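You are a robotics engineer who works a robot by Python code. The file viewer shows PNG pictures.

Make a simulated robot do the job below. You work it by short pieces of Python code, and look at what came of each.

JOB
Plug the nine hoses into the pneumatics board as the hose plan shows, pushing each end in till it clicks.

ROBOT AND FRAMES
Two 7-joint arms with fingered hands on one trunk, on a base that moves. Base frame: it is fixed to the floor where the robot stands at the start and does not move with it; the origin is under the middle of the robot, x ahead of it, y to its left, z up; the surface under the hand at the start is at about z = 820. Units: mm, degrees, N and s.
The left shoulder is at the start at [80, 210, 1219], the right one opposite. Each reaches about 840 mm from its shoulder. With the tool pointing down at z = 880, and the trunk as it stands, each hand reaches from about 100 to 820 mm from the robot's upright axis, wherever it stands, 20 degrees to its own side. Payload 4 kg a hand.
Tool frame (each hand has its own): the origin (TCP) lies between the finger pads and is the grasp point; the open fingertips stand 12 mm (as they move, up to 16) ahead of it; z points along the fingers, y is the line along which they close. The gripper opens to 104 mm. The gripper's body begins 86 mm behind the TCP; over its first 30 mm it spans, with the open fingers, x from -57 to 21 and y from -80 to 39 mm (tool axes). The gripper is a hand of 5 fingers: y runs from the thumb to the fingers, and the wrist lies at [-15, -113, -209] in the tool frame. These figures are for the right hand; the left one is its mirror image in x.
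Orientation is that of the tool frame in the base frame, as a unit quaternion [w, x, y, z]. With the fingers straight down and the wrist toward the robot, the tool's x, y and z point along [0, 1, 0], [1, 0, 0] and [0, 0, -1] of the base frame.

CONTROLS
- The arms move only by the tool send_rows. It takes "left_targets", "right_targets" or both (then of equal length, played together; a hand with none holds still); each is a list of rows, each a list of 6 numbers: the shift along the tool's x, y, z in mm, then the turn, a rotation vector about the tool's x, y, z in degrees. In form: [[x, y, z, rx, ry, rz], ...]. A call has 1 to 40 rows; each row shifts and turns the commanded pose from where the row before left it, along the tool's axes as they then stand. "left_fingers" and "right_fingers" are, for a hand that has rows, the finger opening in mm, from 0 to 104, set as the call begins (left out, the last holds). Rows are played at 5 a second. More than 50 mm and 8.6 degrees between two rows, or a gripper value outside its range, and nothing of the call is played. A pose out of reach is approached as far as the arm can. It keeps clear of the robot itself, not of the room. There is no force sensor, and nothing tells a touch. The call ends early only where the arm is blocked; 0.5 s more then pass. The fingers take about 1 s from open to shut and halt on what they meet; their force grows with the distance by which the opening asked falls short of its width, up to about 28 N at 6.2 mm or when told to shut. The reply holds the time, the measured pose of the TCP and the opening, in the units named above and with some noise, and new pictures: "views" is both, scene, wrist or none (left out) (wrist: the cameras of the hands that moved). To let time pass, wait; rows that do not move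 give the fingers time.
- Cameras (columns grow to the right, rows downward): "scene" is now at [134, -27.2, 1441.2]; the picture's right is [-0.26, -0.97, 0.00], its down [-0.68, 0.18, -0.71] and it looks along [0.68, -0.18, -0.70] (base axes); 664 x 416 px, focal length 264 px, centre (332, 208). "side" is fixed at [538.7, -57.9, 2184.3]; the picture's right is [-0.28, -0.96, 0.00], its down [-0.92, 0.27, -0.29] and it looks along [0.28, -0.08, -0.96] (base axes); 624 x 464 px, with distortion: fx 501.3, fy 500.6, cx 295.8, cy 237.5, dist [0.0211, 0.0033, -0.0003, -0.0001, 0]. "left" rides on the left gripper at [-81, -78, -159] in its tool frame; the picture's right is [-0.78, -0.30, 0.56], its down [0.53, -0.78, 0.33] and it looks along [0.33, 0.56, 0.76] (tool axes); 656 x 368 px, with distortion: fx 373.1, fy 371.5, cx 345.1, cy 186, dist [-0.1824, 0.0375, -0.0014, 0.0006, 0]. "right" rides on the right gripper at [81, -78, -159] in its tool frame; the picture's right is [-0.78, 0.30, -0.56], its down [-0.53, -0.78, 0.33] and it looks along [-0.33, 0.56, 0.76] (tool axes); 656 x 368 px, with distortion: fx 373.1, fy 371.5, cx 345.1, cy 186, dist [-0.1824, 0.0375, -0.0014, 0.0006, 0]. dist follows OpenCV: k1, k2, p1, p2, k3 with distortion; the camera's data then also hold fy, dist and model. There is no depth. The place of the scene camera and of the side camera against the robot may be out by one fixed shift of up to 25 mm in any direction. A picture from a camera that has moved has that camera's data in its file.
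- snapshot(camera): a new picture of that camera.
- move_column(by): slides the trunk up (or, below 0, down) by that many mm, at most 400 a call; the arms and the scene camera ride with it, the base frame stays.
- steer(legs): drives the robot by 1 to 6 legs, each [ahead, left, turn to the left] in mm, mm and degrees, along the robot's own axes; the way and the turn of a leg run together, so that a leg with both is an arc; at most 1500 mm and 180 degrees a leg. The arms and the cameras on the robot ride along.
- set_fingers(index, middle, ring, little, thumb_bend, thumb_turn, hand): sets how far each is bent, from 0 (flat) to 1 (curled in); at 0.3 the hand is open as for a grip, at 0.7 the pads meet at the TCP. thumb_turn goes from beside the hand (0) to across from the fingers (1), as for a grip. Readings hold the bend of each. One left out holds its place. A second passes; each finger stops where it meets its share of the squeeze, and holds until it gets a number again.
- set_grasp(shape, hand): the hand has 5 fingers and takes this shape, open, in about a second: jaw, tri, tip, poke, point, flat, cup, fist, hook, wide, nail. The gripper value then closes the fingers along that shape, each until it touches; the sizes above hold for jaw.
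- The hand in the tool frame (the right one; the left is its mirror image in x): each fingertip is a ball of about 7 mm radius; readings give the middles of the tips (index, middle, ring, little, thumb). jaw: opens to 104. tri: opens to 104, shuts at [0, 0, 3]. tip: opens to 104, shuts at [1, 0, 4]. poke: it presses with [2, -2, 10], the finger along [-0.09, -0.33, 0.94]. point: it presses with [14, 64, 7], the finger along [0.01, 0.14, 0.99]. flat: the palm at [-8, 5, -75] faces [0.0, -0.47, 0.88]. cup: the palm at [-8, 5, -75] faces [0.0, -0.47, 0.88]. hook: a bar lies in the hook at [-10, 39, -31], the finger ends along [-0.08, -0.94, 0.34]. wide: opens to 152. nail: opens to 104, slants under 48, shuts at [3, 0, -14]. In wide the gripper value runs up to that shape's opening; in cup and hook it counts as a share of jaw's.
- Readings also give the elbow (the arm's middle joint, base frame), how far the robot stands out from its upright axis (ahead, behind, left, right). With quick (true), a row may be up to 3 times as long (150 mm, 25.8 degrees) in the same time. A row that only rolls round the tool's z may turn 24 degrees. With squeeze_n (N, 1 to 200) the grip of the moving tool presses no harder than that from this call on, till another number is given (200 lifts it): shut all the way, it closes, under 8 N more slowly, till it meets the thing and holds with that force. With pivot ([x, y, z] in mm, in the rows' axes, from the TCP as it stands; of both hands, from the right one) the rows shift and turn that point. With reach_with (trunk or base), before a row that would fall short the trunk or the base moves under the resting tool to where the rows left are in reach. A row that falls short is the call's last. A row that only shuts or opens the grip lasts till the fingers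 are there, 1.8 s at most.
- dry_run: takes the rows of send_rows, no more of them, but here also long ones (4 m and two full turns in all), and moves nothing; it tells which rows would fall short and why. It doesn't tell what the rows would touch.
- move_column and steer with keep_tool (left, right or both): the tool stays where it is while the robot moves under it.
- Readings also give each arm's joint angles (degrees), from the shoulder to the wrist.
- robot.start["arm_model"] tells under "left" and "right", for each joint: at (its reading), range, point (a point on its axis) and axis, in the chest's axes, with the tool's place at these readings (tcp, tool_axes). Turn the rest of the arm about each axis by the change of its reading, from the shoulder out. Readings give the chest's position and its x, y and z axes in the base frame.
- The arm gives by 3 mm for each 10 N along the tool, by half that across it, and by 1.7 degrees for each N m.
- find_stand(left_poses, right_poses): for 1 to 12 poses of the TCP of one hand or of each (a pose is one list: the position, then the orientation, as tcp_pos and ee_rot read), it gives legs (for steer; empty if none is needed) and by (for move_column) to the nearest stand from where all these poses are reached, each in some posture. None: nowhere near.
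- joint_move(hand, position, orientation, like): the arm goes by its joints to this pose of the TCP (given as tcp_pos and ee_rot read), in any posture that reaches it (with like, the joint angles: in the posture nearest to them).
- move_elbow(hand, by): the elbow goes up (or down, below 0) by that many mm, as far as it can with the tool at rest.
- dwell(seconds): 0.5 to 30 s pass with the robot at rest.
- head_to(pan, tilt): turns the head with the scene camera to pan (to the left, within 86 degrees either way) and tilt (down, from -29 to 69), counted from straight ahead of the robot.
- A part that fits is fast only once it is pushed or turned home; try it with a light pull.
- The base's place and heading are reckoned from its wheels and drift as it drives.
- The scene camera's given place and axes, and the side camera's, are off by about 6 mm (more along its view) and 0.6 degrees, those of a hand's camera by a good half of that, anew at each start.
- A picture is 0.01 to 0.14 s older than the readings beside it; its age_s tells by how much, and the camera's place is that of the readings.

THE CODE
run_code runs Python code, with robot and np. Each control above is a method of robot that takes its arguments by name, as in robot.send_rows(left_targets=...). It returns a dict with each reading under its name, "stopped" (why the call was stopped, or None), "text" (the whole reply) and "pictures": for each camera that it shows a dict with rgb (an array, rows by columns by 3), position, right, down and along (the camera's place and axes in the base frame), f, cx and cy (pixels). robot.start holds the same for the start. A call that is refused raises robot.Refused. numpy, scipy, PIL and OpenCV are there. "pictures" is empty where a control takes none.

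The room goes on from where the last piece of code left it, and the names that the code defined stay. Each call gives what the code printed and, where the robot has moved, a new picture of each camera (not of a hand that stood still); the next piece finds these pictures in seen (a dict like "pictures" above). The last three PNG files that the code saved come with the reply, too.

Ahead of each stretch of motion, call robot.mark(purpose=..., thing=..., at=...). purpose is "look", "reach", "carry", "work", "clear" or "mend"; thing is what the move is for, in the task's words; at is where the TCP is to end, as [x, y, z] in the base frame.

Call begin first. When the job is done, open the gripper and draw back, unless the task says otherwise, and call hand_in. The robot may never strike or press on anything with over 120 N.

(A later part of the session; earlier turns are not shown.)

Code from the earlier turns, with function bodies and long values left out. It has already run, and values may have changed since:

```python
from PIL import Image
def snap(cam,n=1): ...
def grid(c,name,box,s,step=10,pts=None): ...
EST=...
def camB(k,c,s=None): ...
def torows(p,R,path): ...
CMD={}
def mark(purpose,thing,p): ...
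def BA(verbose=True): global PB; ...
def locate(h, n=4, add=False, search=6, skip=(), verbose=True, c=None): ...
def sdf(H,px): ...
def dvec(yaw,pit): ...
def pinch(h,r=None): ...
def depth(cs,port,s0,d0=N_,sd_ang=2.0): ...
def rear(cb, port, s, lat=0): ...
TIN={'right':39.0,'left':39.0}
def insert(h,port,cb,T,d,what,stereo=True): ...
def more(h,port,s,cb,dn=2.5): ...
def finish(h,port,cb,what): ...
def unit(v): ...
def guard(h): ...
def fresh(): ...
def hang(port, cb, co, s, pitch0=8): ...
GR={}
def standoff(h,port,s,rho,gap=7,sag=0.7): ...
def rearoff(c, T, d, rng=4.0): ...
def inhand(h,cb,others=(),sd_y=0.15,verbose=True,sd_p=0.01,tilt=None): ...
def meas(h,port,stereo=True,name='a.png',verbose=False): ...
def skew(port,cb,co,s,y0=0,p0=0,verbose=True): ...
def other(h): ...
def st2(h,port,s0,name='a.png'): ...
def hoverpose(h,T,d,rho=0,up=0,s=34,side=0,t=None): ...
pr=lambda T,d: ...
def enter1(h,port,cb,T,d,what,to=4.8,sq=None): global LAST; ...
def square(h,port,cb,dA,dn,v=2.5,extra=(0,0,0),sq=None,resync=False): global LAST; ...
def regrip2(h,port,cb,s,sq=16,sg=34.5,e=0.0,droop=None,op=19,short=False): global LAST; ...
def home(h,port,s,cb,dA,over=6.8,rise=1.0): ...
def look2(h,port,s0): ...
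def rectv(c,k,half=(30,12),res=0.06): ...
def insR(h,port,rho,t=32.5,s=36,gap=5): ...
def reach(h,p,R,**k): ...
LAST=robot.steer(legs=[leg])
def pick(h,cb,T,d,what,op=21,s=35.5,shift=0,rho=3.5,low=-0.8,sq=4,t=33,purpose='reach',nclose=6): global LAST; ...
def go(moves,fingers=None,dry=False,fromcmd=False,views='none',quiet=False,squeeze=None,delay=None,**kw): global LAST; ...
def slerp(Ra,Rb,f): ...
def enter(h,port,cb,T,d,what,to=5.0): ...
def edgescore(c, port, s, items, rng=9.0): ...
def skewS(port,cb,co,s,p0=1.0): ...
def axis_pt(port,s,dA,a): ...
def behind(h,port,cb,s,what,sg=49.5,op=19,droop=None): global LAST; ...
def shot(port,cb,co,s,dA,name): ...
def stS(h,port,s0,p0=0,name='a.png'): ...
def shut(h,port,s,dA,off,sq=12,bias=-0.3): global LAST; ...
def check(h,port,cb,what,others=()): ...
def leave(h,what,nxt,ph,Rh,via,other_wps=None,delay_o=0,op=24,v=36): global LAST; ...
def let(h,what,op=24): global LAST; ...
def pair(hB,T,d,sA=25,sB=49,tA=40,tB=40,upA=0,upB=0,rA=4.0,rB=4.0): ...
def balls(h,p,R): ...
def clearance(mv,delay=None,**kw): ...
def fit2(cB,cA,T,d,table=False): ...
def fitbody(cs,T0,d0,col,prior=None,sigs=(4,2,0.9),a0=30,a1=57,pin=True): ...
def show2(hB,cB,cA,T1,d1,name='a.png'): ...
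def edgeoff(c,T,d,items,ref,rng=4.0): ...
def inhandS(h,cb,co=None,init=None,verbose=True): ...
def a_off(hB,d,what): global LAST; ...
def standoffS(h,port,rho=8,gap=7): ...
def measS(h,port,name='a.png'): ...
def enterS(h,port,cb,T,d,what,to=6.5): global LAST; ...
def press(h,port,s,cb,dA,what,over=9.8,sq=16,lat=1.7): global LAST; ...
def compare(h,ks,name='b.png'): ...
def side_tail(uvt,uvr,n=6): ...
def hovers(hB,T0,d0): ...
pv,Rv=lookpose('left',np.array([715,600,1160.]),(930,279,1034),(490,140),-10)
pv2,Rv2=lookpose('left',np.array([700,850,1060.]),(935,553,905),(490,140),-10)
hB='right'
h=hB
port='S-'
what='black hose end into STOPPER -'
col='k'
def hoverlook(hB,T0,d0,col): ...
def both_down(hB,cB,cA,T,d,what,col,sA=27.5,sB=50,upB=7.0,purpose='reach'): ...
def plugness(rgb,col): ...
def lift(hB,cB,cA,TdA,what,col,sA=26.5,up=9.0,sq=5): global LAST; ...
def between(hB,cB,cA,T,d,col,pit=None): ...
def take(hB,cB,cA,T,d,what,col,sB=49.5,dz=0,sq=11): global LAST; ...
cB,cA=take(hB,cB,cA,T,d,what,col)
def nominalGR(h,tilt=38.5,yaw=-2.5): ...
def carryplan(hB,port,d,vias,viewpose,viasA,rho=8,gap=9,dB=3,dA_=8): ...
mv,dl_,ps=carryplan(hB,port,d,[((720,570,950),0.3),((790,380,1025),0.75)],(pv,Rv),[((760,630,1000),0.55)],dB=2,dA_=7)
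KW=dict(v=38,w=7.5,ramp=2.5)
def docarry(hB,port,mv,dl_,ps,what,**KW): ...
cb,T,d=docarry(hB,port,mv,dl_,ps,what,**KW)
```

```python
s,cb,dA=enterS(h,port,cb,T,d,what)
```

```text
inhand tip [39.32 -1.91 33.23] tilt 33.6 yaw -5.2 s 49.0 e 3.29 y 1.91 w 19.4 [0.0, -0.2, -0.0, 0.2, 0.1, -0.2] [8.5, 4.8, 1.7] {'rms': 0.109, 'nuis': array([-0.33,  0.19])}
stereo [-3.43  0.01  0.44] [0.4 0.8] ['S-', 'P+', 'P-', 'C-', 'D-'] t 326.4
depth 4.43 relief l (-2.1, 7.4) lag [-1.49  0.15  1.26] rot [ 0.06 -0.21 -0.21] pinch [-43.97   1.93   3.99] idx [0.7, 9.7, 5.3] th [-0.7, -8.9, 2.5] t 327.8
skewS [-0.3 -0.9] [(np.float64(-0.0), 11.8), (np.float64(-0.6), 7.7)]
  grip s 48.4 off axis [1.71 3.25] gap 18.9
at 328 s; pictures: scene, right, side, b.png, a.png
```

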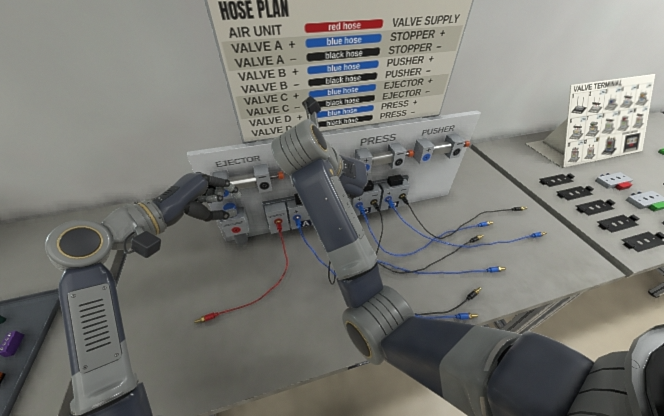

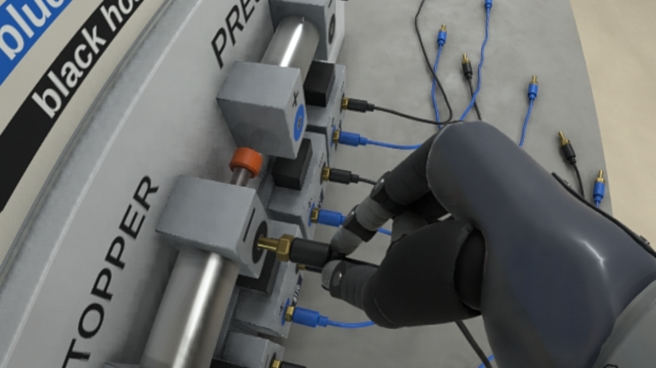

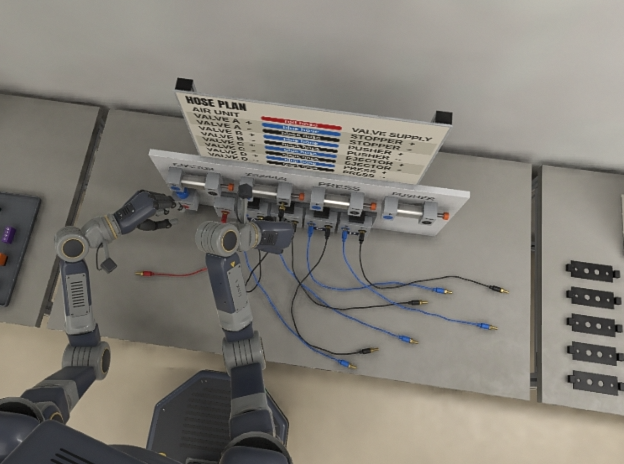

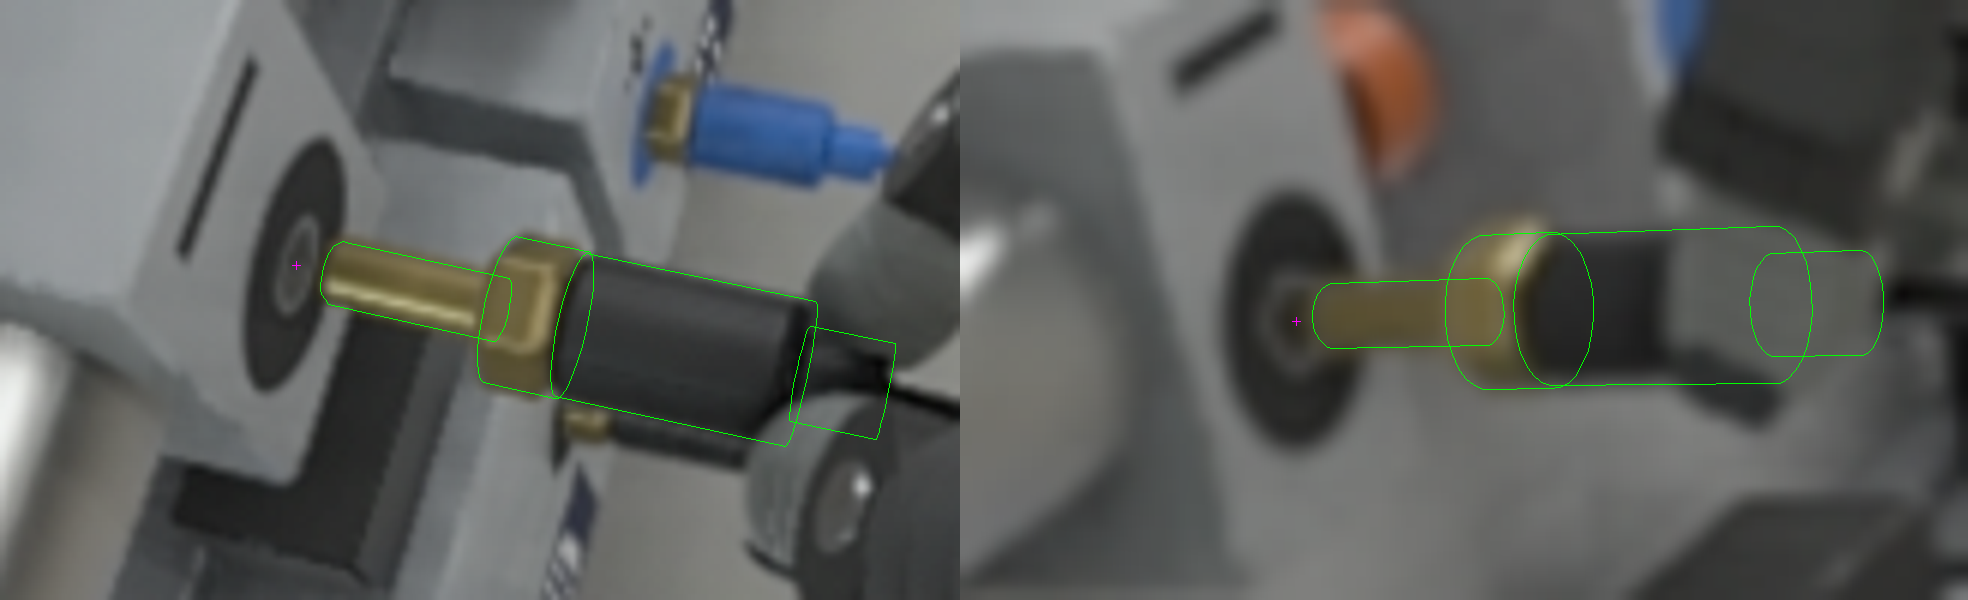

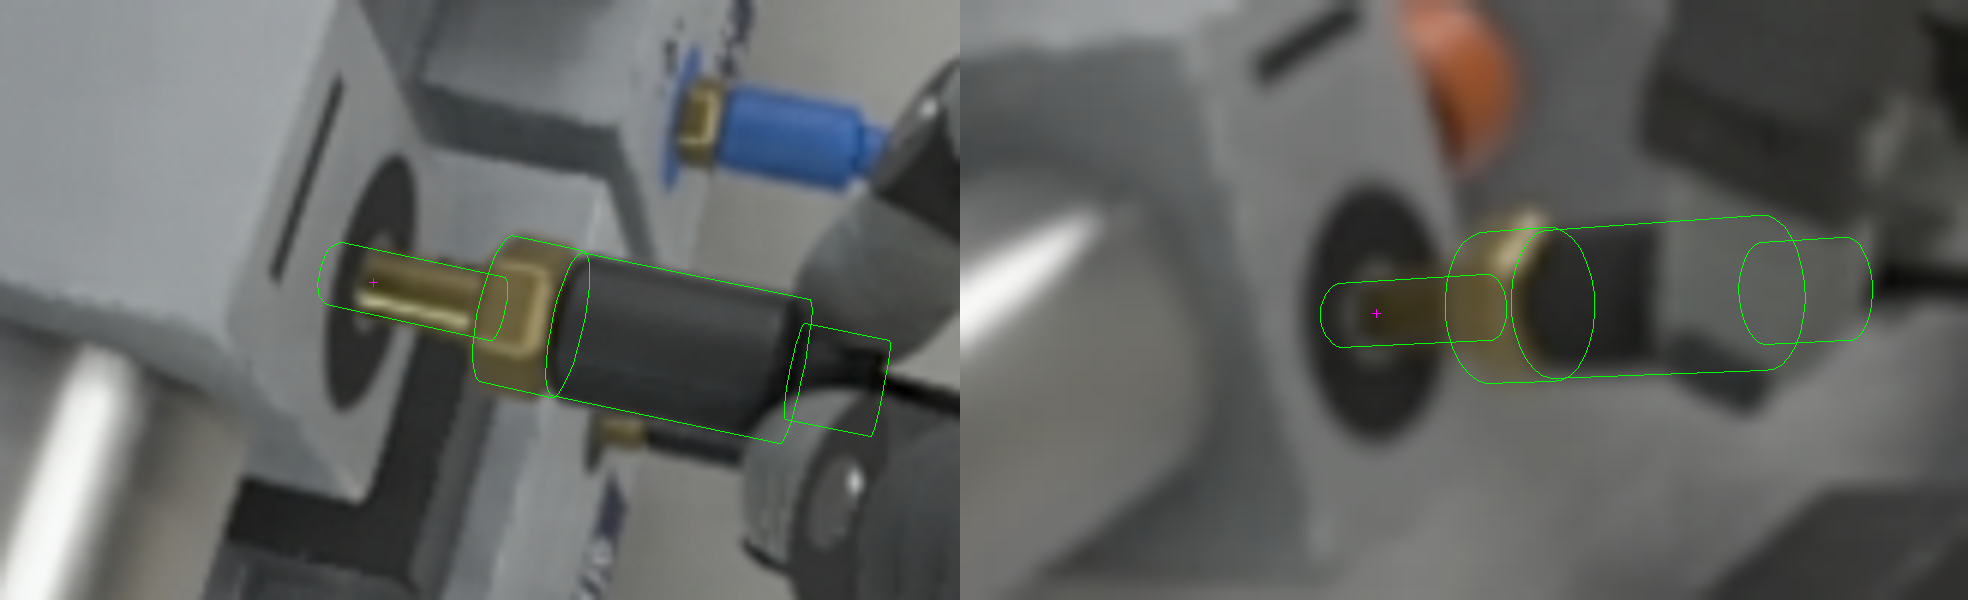

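```python
s,cb,dA=press(h,port,s,cb,dA,what)
o=compare(h,[port],'c.png')
```

```text
depth 15.58 relief l (0.25, 6.3) lag [-9.   -1.96  0.99] rot [-0.18  0.4  -0.81] pinch [-31.72  -0.86   3.29] idx [1.1, 10.5, 4.4] th [-2.8, -5.2, 1.8] t 329.7
skewS [1.  0.9] [(np.float64(-0.45), 12.8), (np.float64(0.3), 10.5)]
  grip s 47.3 off axis [-0.22  3.85] gap 16.4
  rear [15.6, 17.7]
   S- 15.55 [15.5, 17.6]
at 330 s; pictures: scene, right, side, a.png, c.png
```

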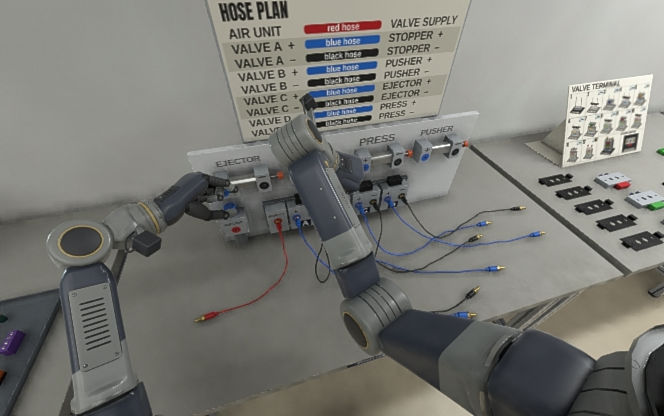

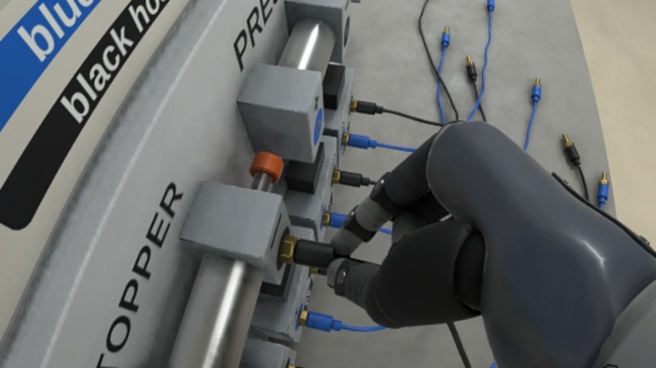

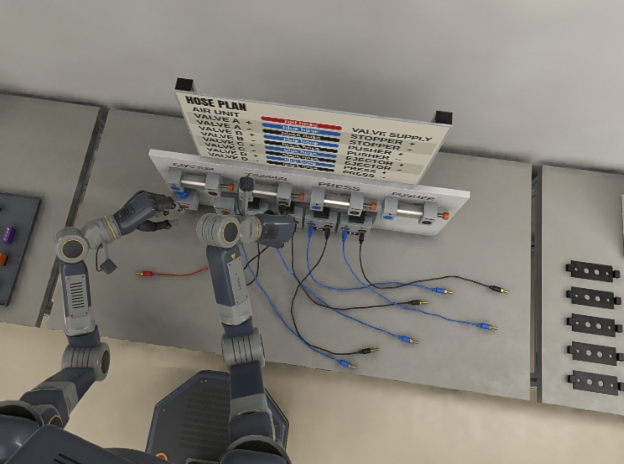

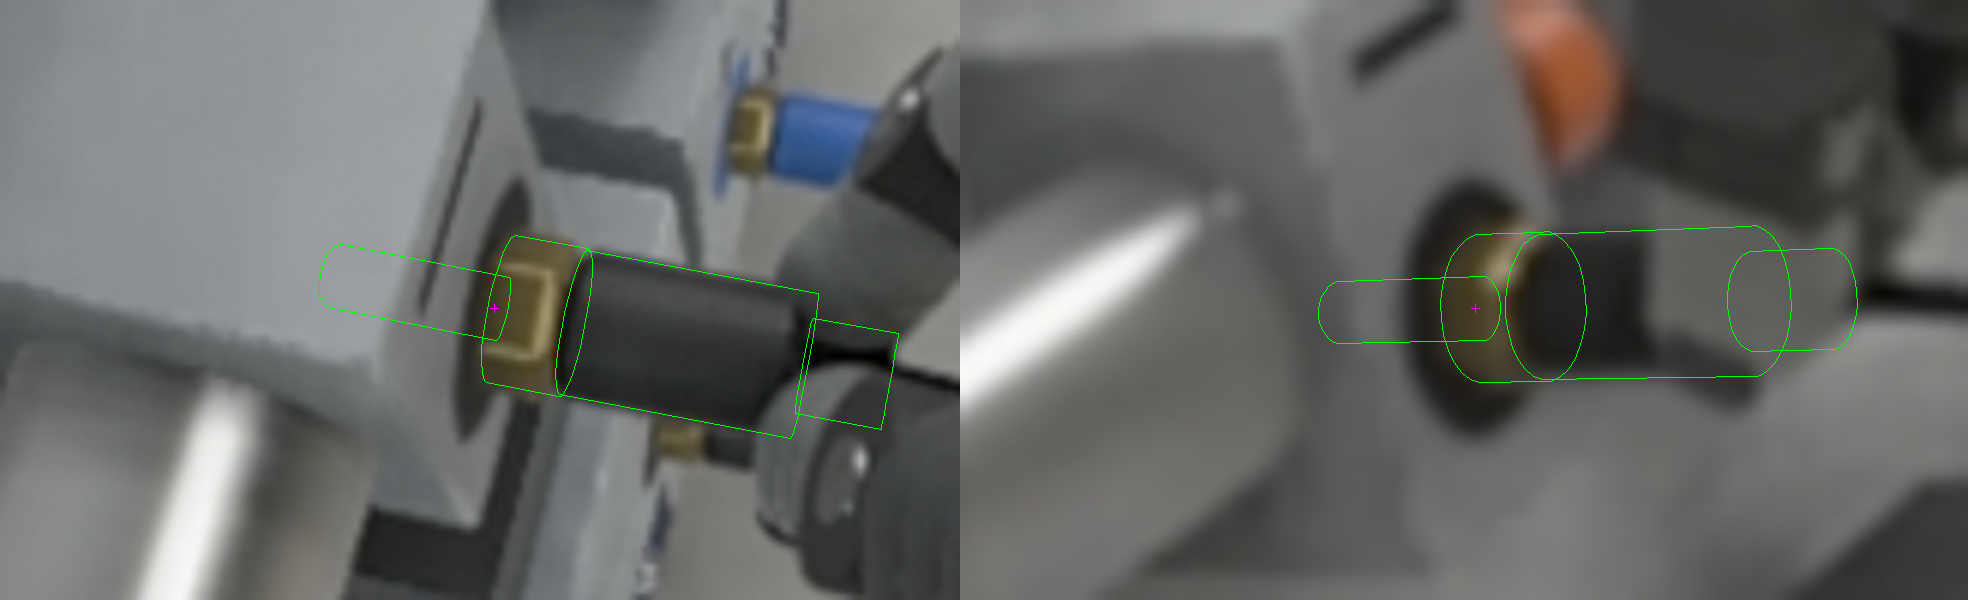

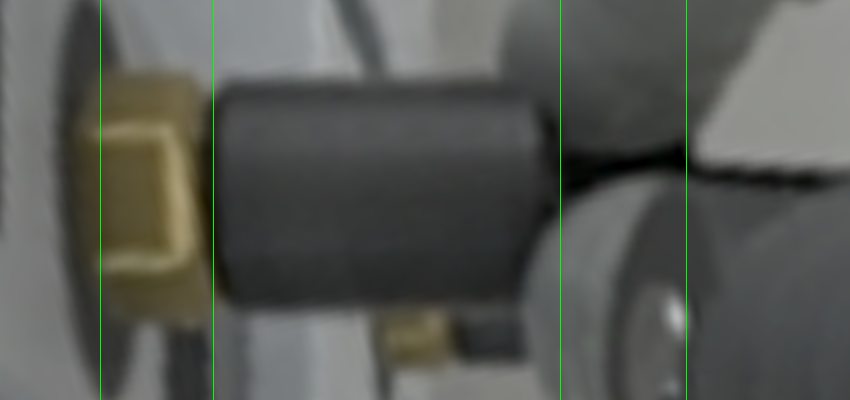

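```python
s,cb=check(h,port,cb,what,[])
if s>15.1:
    let(h,what,op=21)
    cs=camB('side',snap('side',8),EST['st'][0]); grid(cs,'a.png',(110,200,400,390),3.4,20)
    T0,d0=side_tail((135,272.7),(154.5,273.5)); print(T0,d0)
```

```text
depth 14.95 relief l (1.75, 6.7) lag [-0.26 -1.64  2.46] rot [-0.31 -0.35 -0.27] pinch [-33.36  -0.49   6.84] idx [5.6, 8.6, 5.2] th [0.8, -6.5, 3.0] t 331.2
   S- 14.81 [14.7, 15.2]
at 332 s; pictures: scene, right, side, b.png
```

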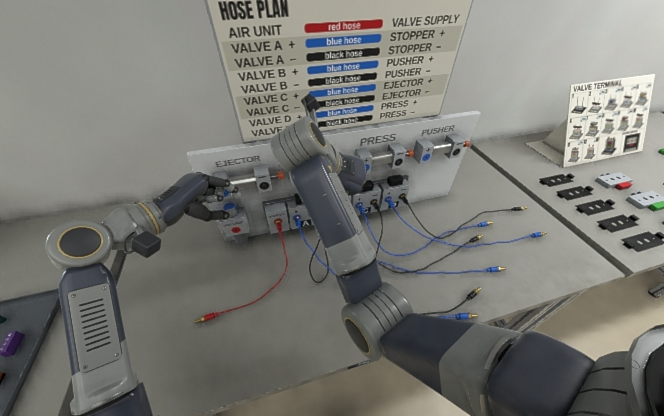

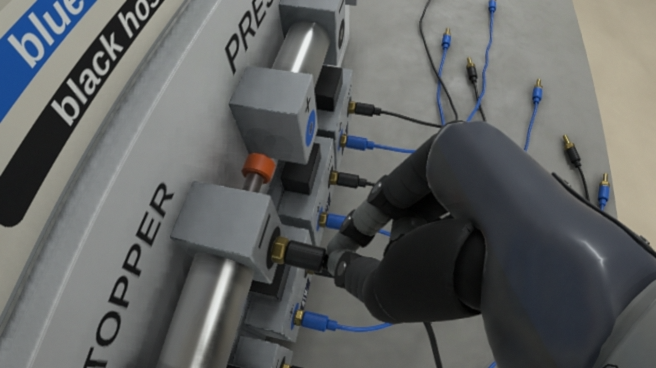

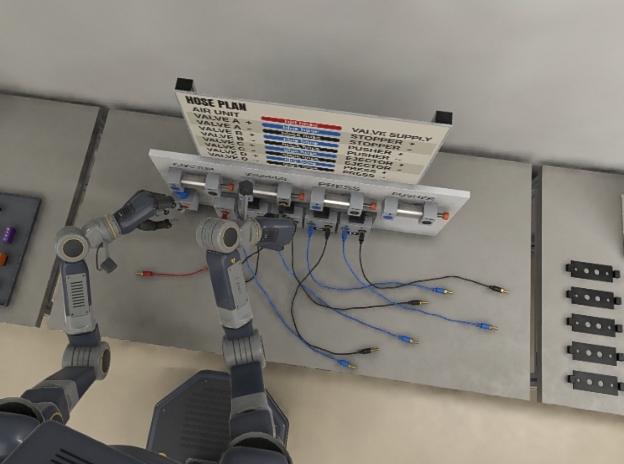

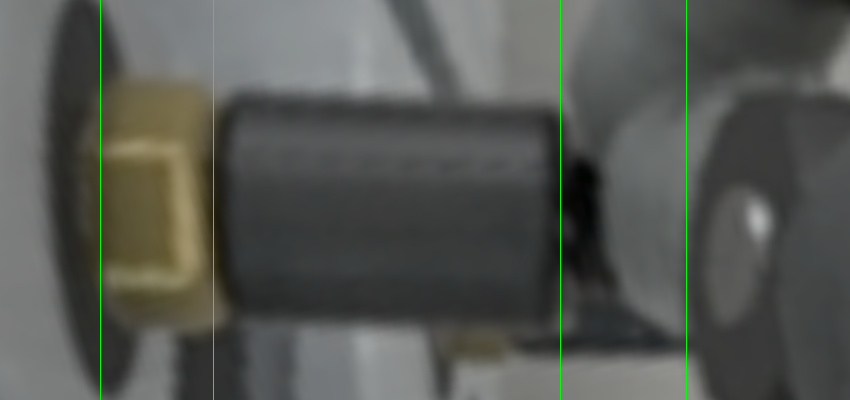

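```python
s,cb,dA,off=behind(h,port,cb,15.3,what,droop=0.0)
o=compare(h,[port,'B+'],'c.png')
```

```text
skewS [-0.2  2.7] [(np.float64(0.6), 18.4), (np.float64(1.75), 5.0)]
depth 15.0 pinch [-33.01  -0.04   0.17] off [-1.43  0.16 -2.11] lag [ 0.45 -0.44 -0.18]
   S- 15.02 [15.3, 15.7]
   B+ 15.34 [17.1, 12.6]
at 334 s; pictures: scene, right, side, b.png, c.png
```

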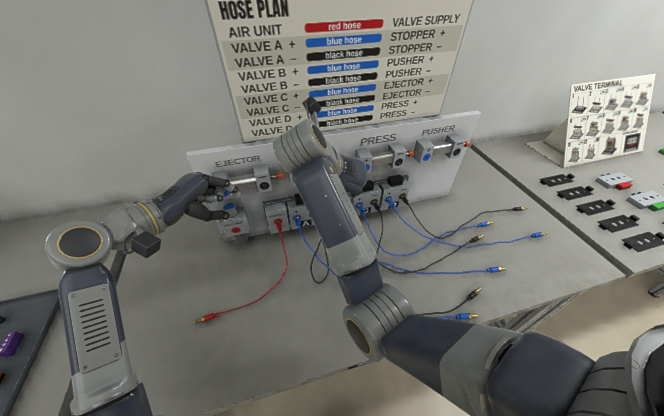

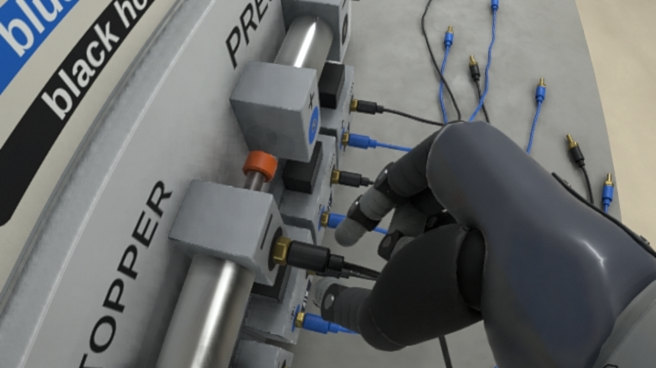

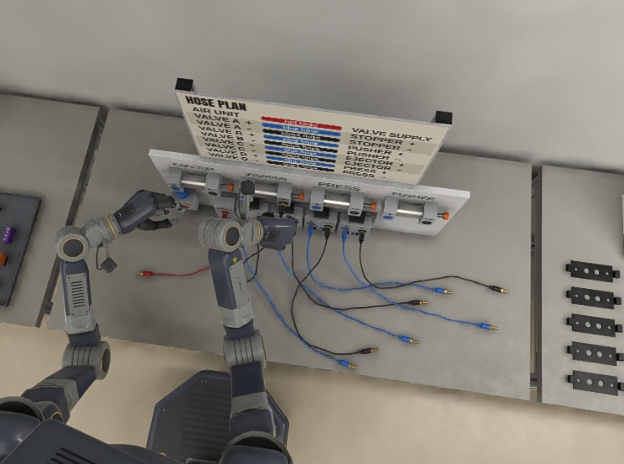

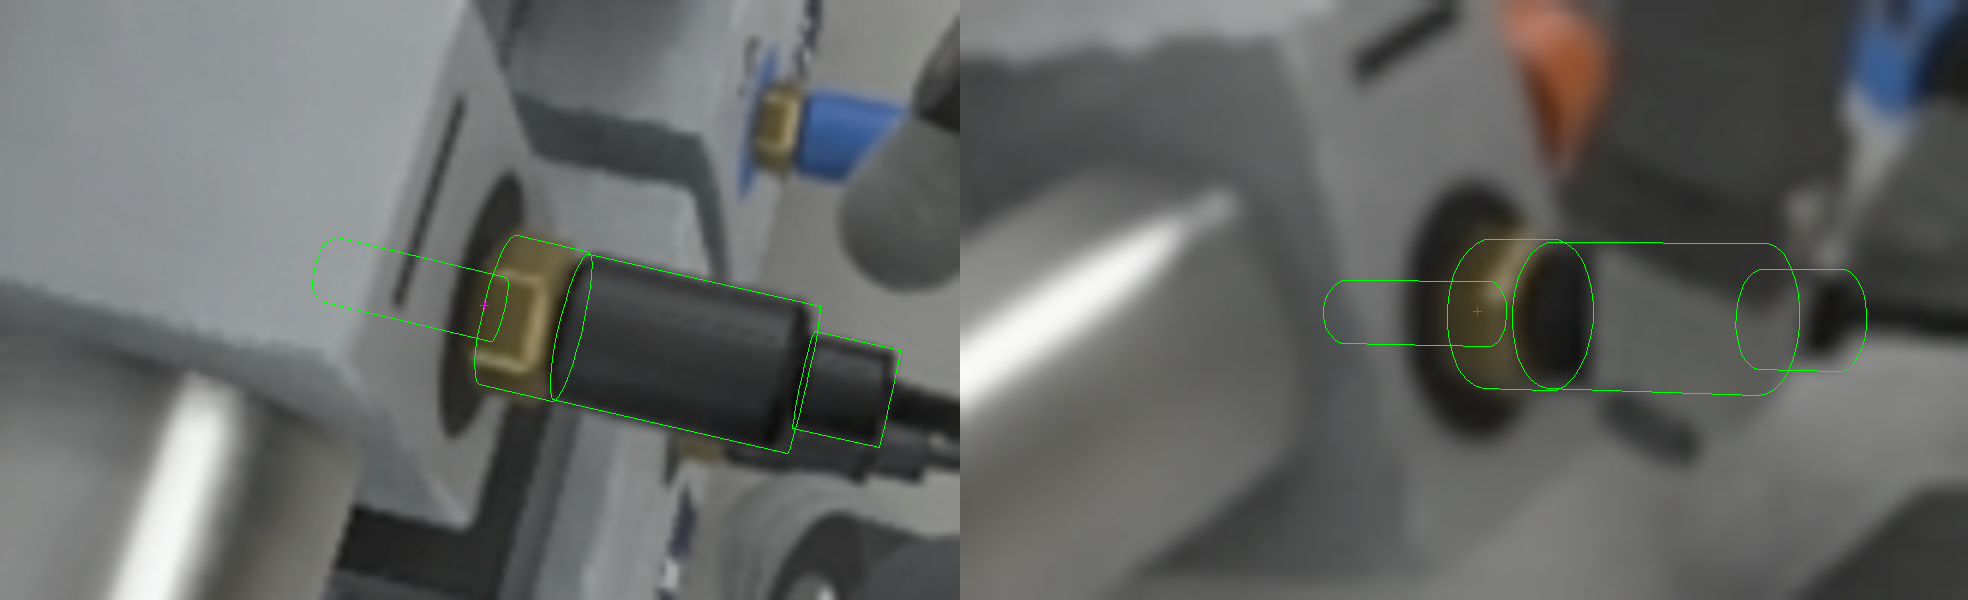

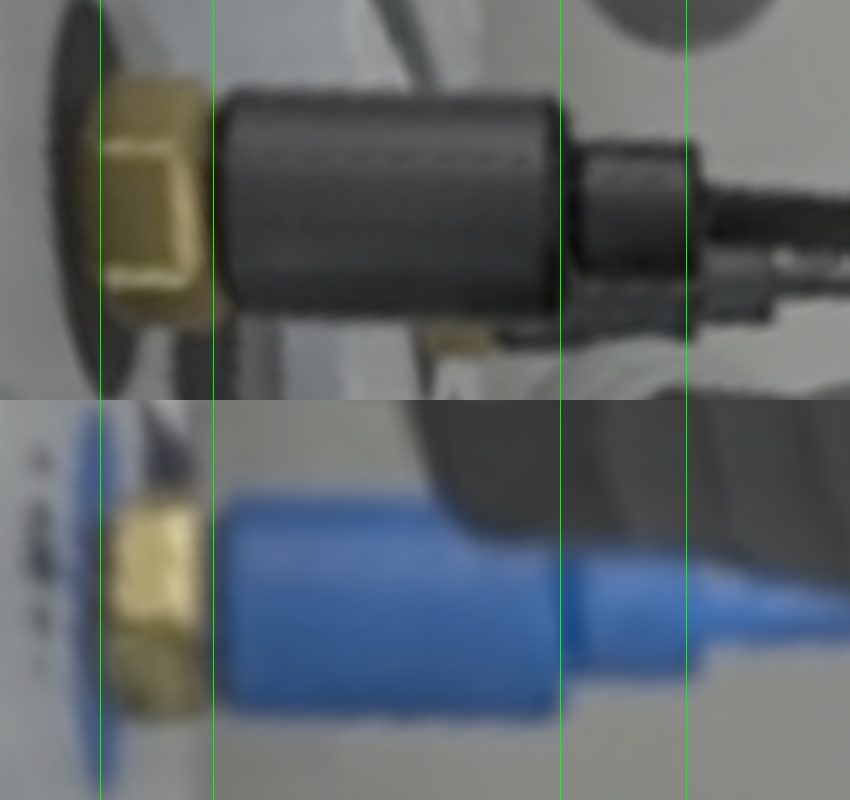

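```python
cb=locate(h,n=16,verbose=True)
ks=['A+','B+','B-','C+','C-','D+','D-','S-']
for k in ks: s_,d_,a_=depth([cb],k,15.5,sd_ang=0.3); print(k,round(s_,2),rear(cb,k,15.8),(cb['position']-PB[k]).round())
ims=[rectv(cb,k,half=(30,10),res=0.07) for k in ks]
Image.fromarray(np.hstack([np.vstack(ims[:4]),np.vstack(ims[4:])])).save('a.png')
```

```text
right ports ['S-', 'P+', 'P-', 'C-'] corr [ 0.42 -0.92  0.39  0.09  0.05  0.02] rms 0.4
A+ 15.5 [11.8, 11.8] [-47. -58. 316.]
B+ 15.33 [17.0, 12.5] [-47.  34. 316.]
B- 15.72 [15.6, 14.7] [-47.  80. 316.]
C+ 15.58 [18.6, 18.0] [-47. 126. 316.]
C- 15.01 [14.8, 16.2] [-47. 172. 316.]
D+ 15.55 [15.6, 15.9] [-47. 218. 316.]
D- 15.07 [15.6, 15.9] [-47. 264. 316.]
S- 15.0 [15.3, 15.7] [-47.  53. 186.]
at 334 s; pictures: a.png
```

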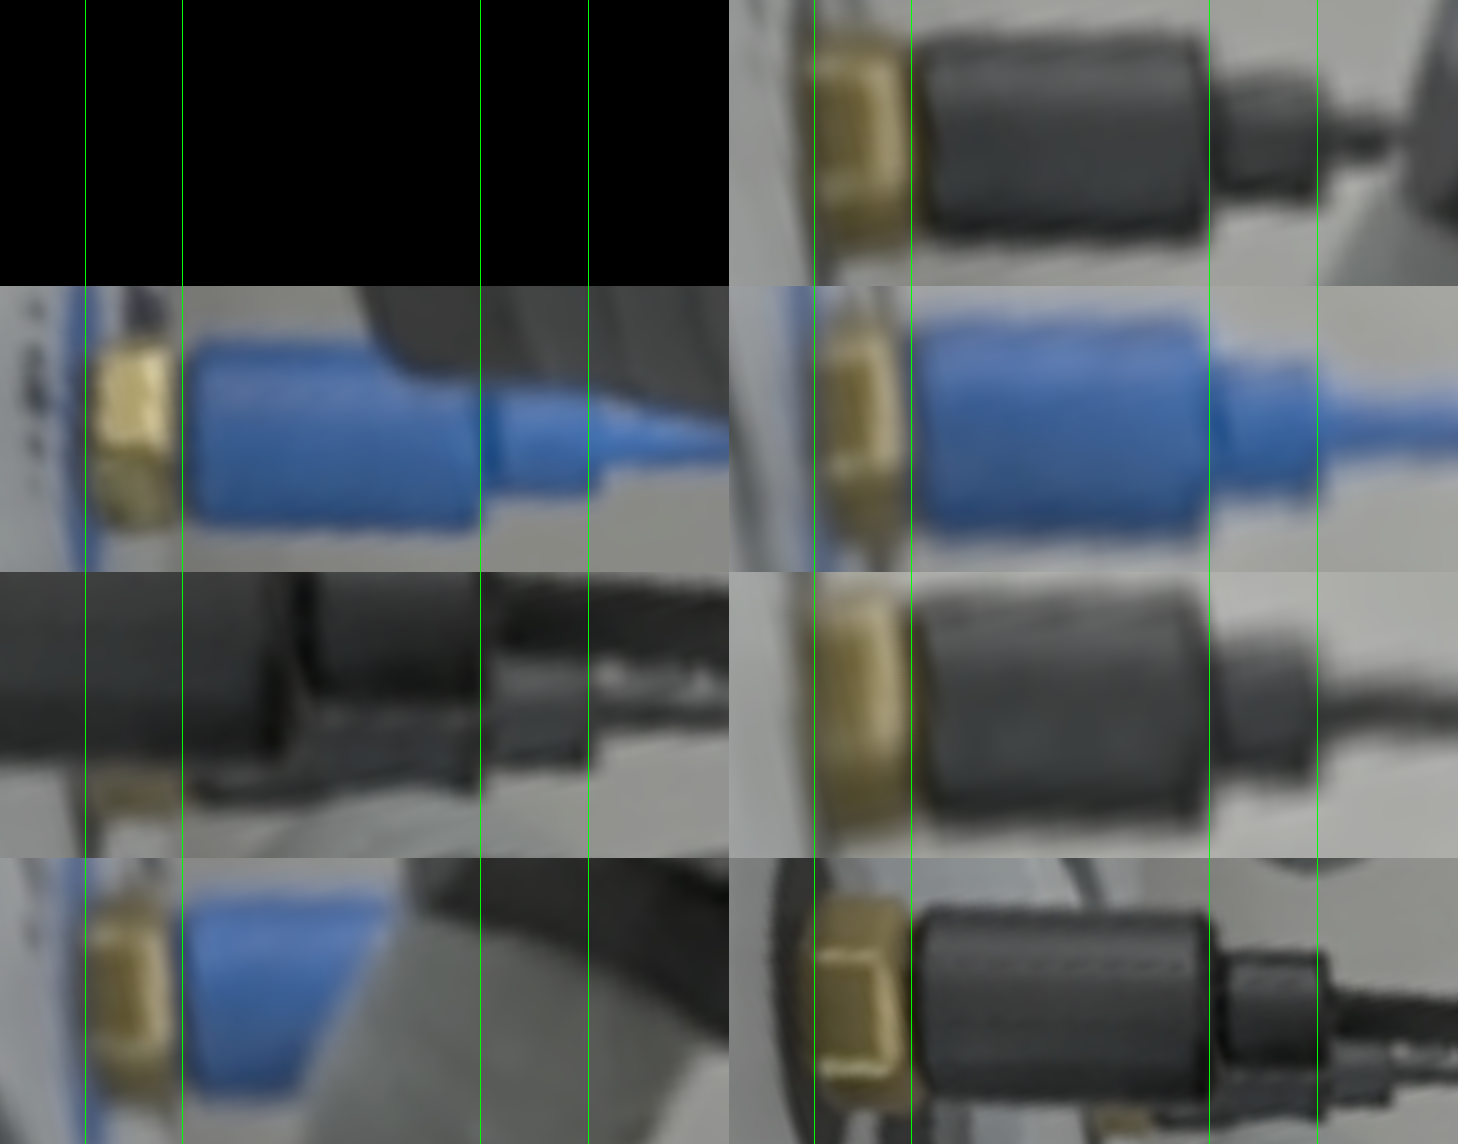

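```python
import inspect
what='black hose into STOPPER-' if 'what' not in globals() else what
print(what)
mark('work','press home '+what,CMD[h][0])
s,cb,dA=shut(h,port,s,dA,off)
print(s,dA, gap(h) if 'gap' in globals() else None)
```

```text
black hose end into STOPPER -
depth 16.24 relief l (-0.05, 8.3) lag [-0.27 -1.03 -2.04] rot [-0.16  0.24 -0.48] pinch [-32.07   0.27  -1.07] idx [9.9, 4.1, 4.6] th [-0.1, -9.4, 0.8] t 335.1
skewS [ 0.  -1.1] [(np.float64(-0.2), 11.6), (np.float64(-0.7), 2.9)]
  grip s 48.3 off axis [ 0.27 -1.82] gap 17.2
16.23640510439942 [ 1.    0.   -0.02] None
at 336 s; pictures: scene, right, side, a.png
```

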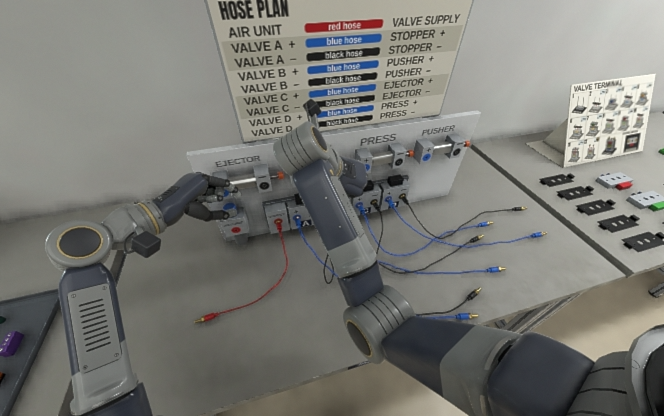

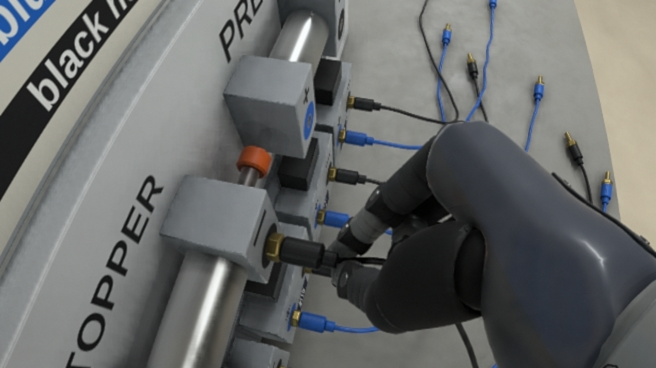

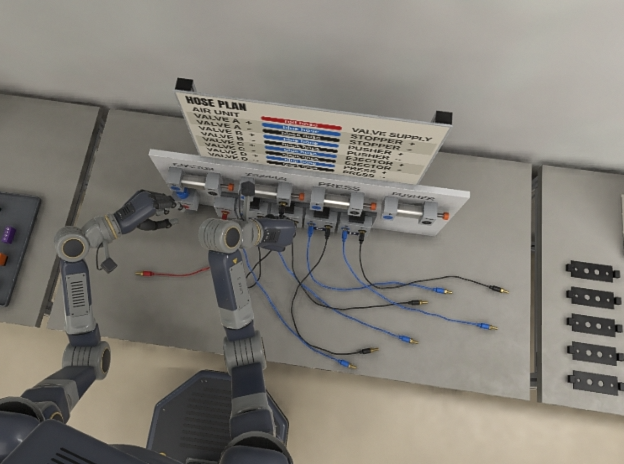

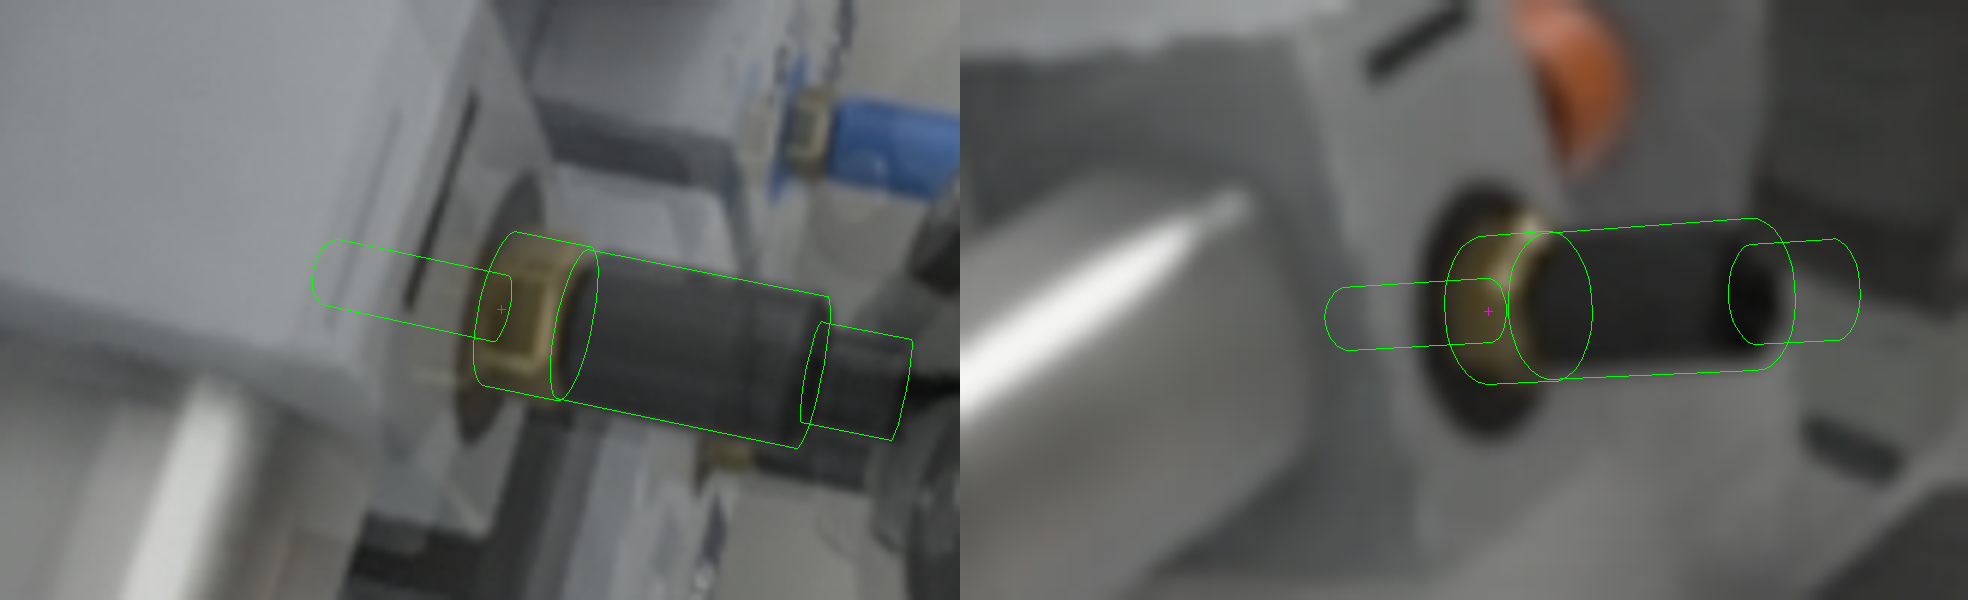

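```python
s,cb=check(h,port,cb,what,['C-','C+'])
```

```text
depth 15.60 relief l (-0.55, 8.3) lag [ 1.73 -1.04 -1.81] rot [-0.22 -0.14 -0.18] pinch [-40.31   0.37  -3.97] idx [2.3, 0.9, 2.8] th [-2.4, -6.0, 1.3] t 337.3
   S- 15.61 [16.7, 15.8]
   C- 15.14 [15.3, 16.0]
   C+ 15.76 [18.7, 16.1]
at 338 s; pictures: scene, right, side, b.png
```

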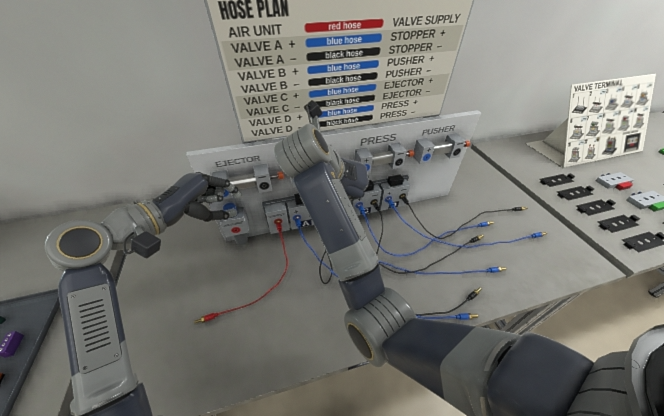

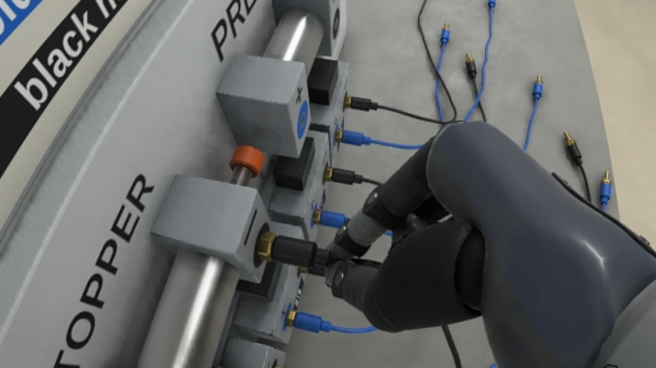

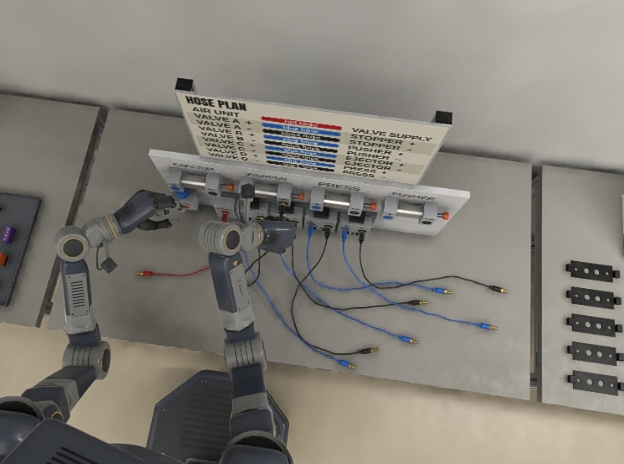

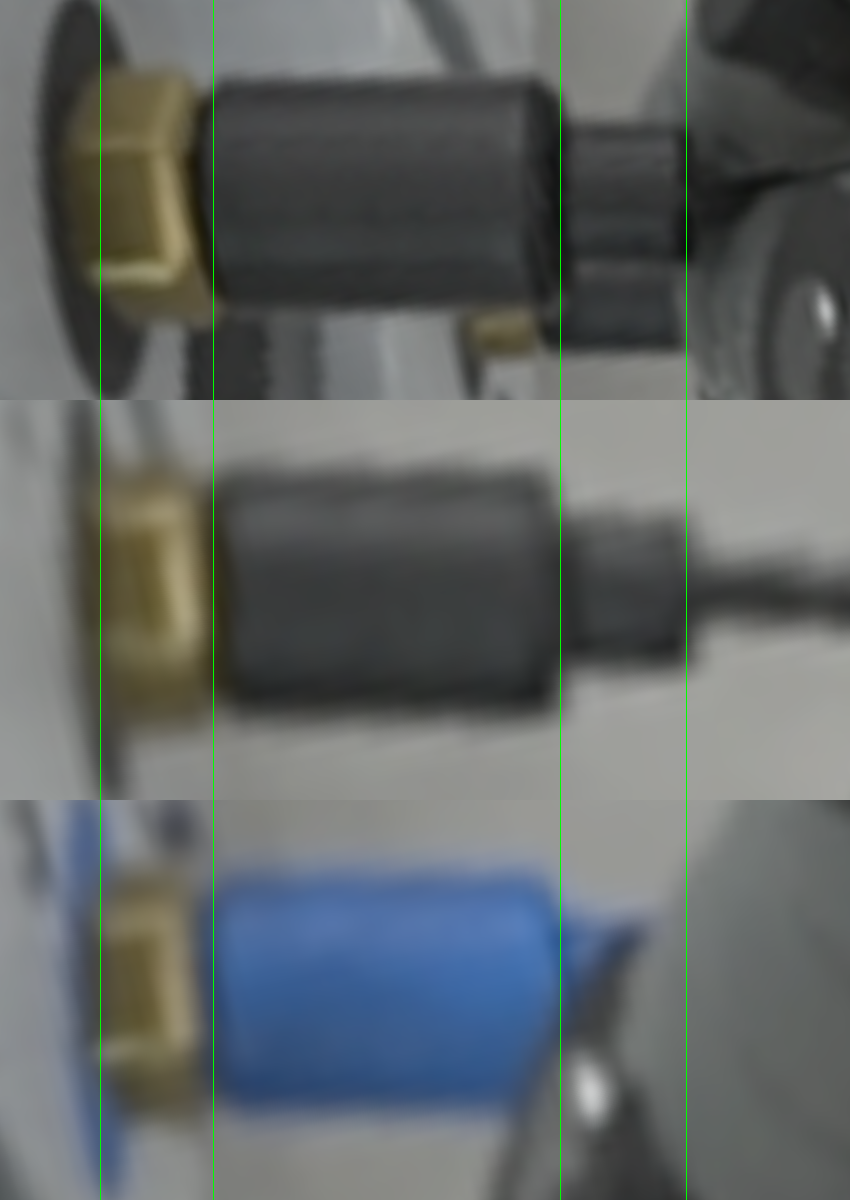

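```python
T0,d0=side_tail((135,272.7),(154.5,273.5)); print(T0,d0,np.degrees(np.arctan2(d0[1],d0[0])))
print(CMD)
print(pv2,Rv2)
```

```text
[765.39 668.56 827.7 ] [-0.1   0.99  0.  ] 95.77861425571199
{'right': (array([ 908.62,  277.8 , 1033.87]), array([[ 0.83, -0.09,  0.55],
       [-0.15, -0.99,  0.06],
       [ 0.54, -0.13, -0.83]])), 'left': (array([ 872.08,  515.91, 1064.32]), array([[ 0.7 ,  0.66,  0.27],
       [ 0.64, -0.42, -0.64],
       [-0.31,  0.62, -0.72]]))}
[858.64 784.43 953.07] [[ 0.63  0.72  0.28]
 [ 0.71 -0.4  -0.57]
 [-0.3   0.56 -0.77]]
at 338 s; pictures: none, as the robot has not moved
```

```python
cs=camB('side',snap('side',6),EST['st'][0]); grid(cs,'a.png',(120,250,190,295),12,step=5,pts=[(135,272.7),(154.5,273.5)])
hB='right'
(pA,RA),(pB,RB)=pair(hB,T0,d0,sA=27.5,sB=50,upA=-0.3,upB=7)
print('A',pA,reach('left',pA,RA),'B',pB,reach('right',pB,RB))
(hA_,RA),(hB_,RB)=hovers(hB,T0,d0)
print(hA_,reach('left',hA_,RA),hB_,reach('right',hB_,RB))
nominalGR('right')
for rho in (8,15,20,25,30):
    ps,Rs=standoffS('right','AIR',rho,9); print(rho,ps,reach('right',ps,Rs),reach('right',ps+[30,0,0],Rs))
print(reach('left',pv2,Rv2))
print(RA,RB,CMD['left'][1],CMD['right'][1])
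```

```text
A [768.59 643.73 829.99] 40 B [771.33 616.74 837.54] 67
[761.07 658.55 875.79] 31 [762.01 609.76 875.04] 59
8 [891.59 552.1  906.94] 20 5
15 [891.59 551.83 906.8 ] 24 20
20 [891.59 551.65 906.68] 27 23
25 [891.59 551.47 906.54] 29 26
30 [891.59 551.31 906.39] 31 29
31
[[-0.12  0.99  0.01]
 [ 0.76  0.1  -0.64]
 [-0.64 -0.07 -0.76]] [[-0.03  0.99 -0.12]
 [ 0.77  0.1   0.63]
 [ 0.64 -0.07 -0.76]] [[ 0.7   0.66  0.27]
 [ 0.64 -0.42 -0.64]
 [-0.31  0.62 -0.72]] [[ 0.83 -0.09  0.55]
 [-0.15 -0.99  0.06]
 [ 0.54 -0.13 -0.83]]
at 338 s; pictures: a.png
```

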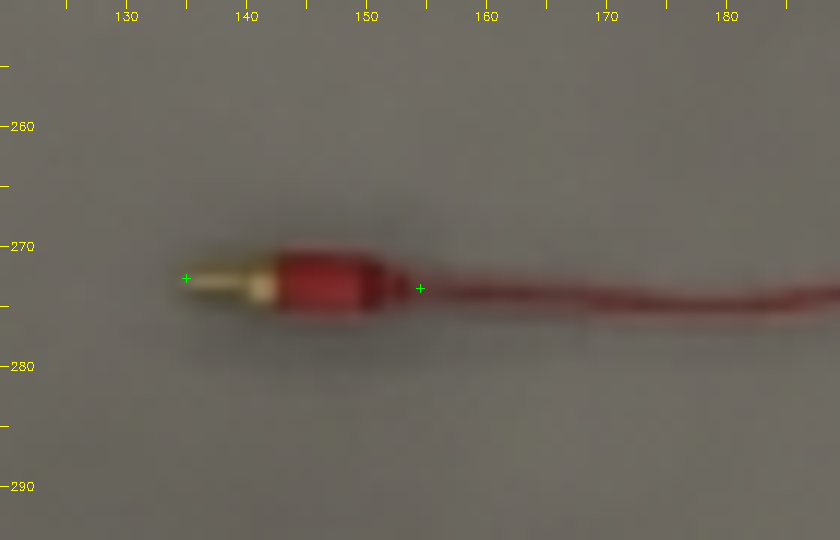

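```python
sv={k:CMD[k] for k in CMD}
p,R=CMD['right']; CMD['right']=(p+[-20,0,34],R)
pL,RL=CMD['left']
mv={'left':[(np.array([820,620,1020.]),slerp(RL,RA,0.45)),(hA_+[0,22,45],RA),(hA_,RA)],
    'right':[(np.array([815,350,1060.]),slerp(R,RB,0.3)),(np.array([770,500,970.]),slerp(R,RB,0.8)),(hB_+[0,-20,25],RB),(hB_,RB)]}
clearance(mv,{'left':0,'right':0},v=36,w=7.5)
for k in sv: CMD[k]=sv[k]
for hh in mv:
    print(hh,[reach(hh,*w) for w in mv[hh]])
```

```text
rows 17 hand gap [156, 168, 180, 198, 219, 236, 243, 241, 238, 224, 200, 175, 147, 117, 85, 52, 33, 24] 
  board gap [25, 30, 39, 55, 71, 87, 104, 117, 120, 122, 124, 127, 130, 131, 132, 133, 134, 134]
left [35, 24, 31]
right [28, 34, 54, 59]
at 338 s; pictures: none, as the robot has not moved
```

```python
let('right',what,op=21)
print(go(mv,fromcmd=True,dry=True,v=36,w=7.5)[:300])
what='red hose end into AIR UNIT'; col='r'; port='AIR'; h=hB='right'
mark('reach',what,hB_)
go(mv,fromcmd=True,v=36,w=7.5,fingers={'left':21,'right':21},quiet=True)
cB,cA,T,d=hoverlook(hB,T0,d0,col)
```

```text
every row is in reach
left fingertips at the last pose, as now bent (base frame): [[991.0, 269.0, 872.0], [986.0, 313.0, 906.0], [988.0, 330.0, 902.0], [992.0, 344.0, 900.0], [957.0, 281.0, 875.0]]
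right fingertips at the last pose, as now bent (base frame): [[973.0, 227.0, 870.0], [942.0, 196.0, 90
[766.46 669.29 827.73] 95.9 {'rms': 0.054, 'nuis': array([-0.29,  0.29])} ['AIR'] ['A+', 'A-', 'SUP', 'AIR']
at 343 s; pictures: scene, right, left, side, a.png
```

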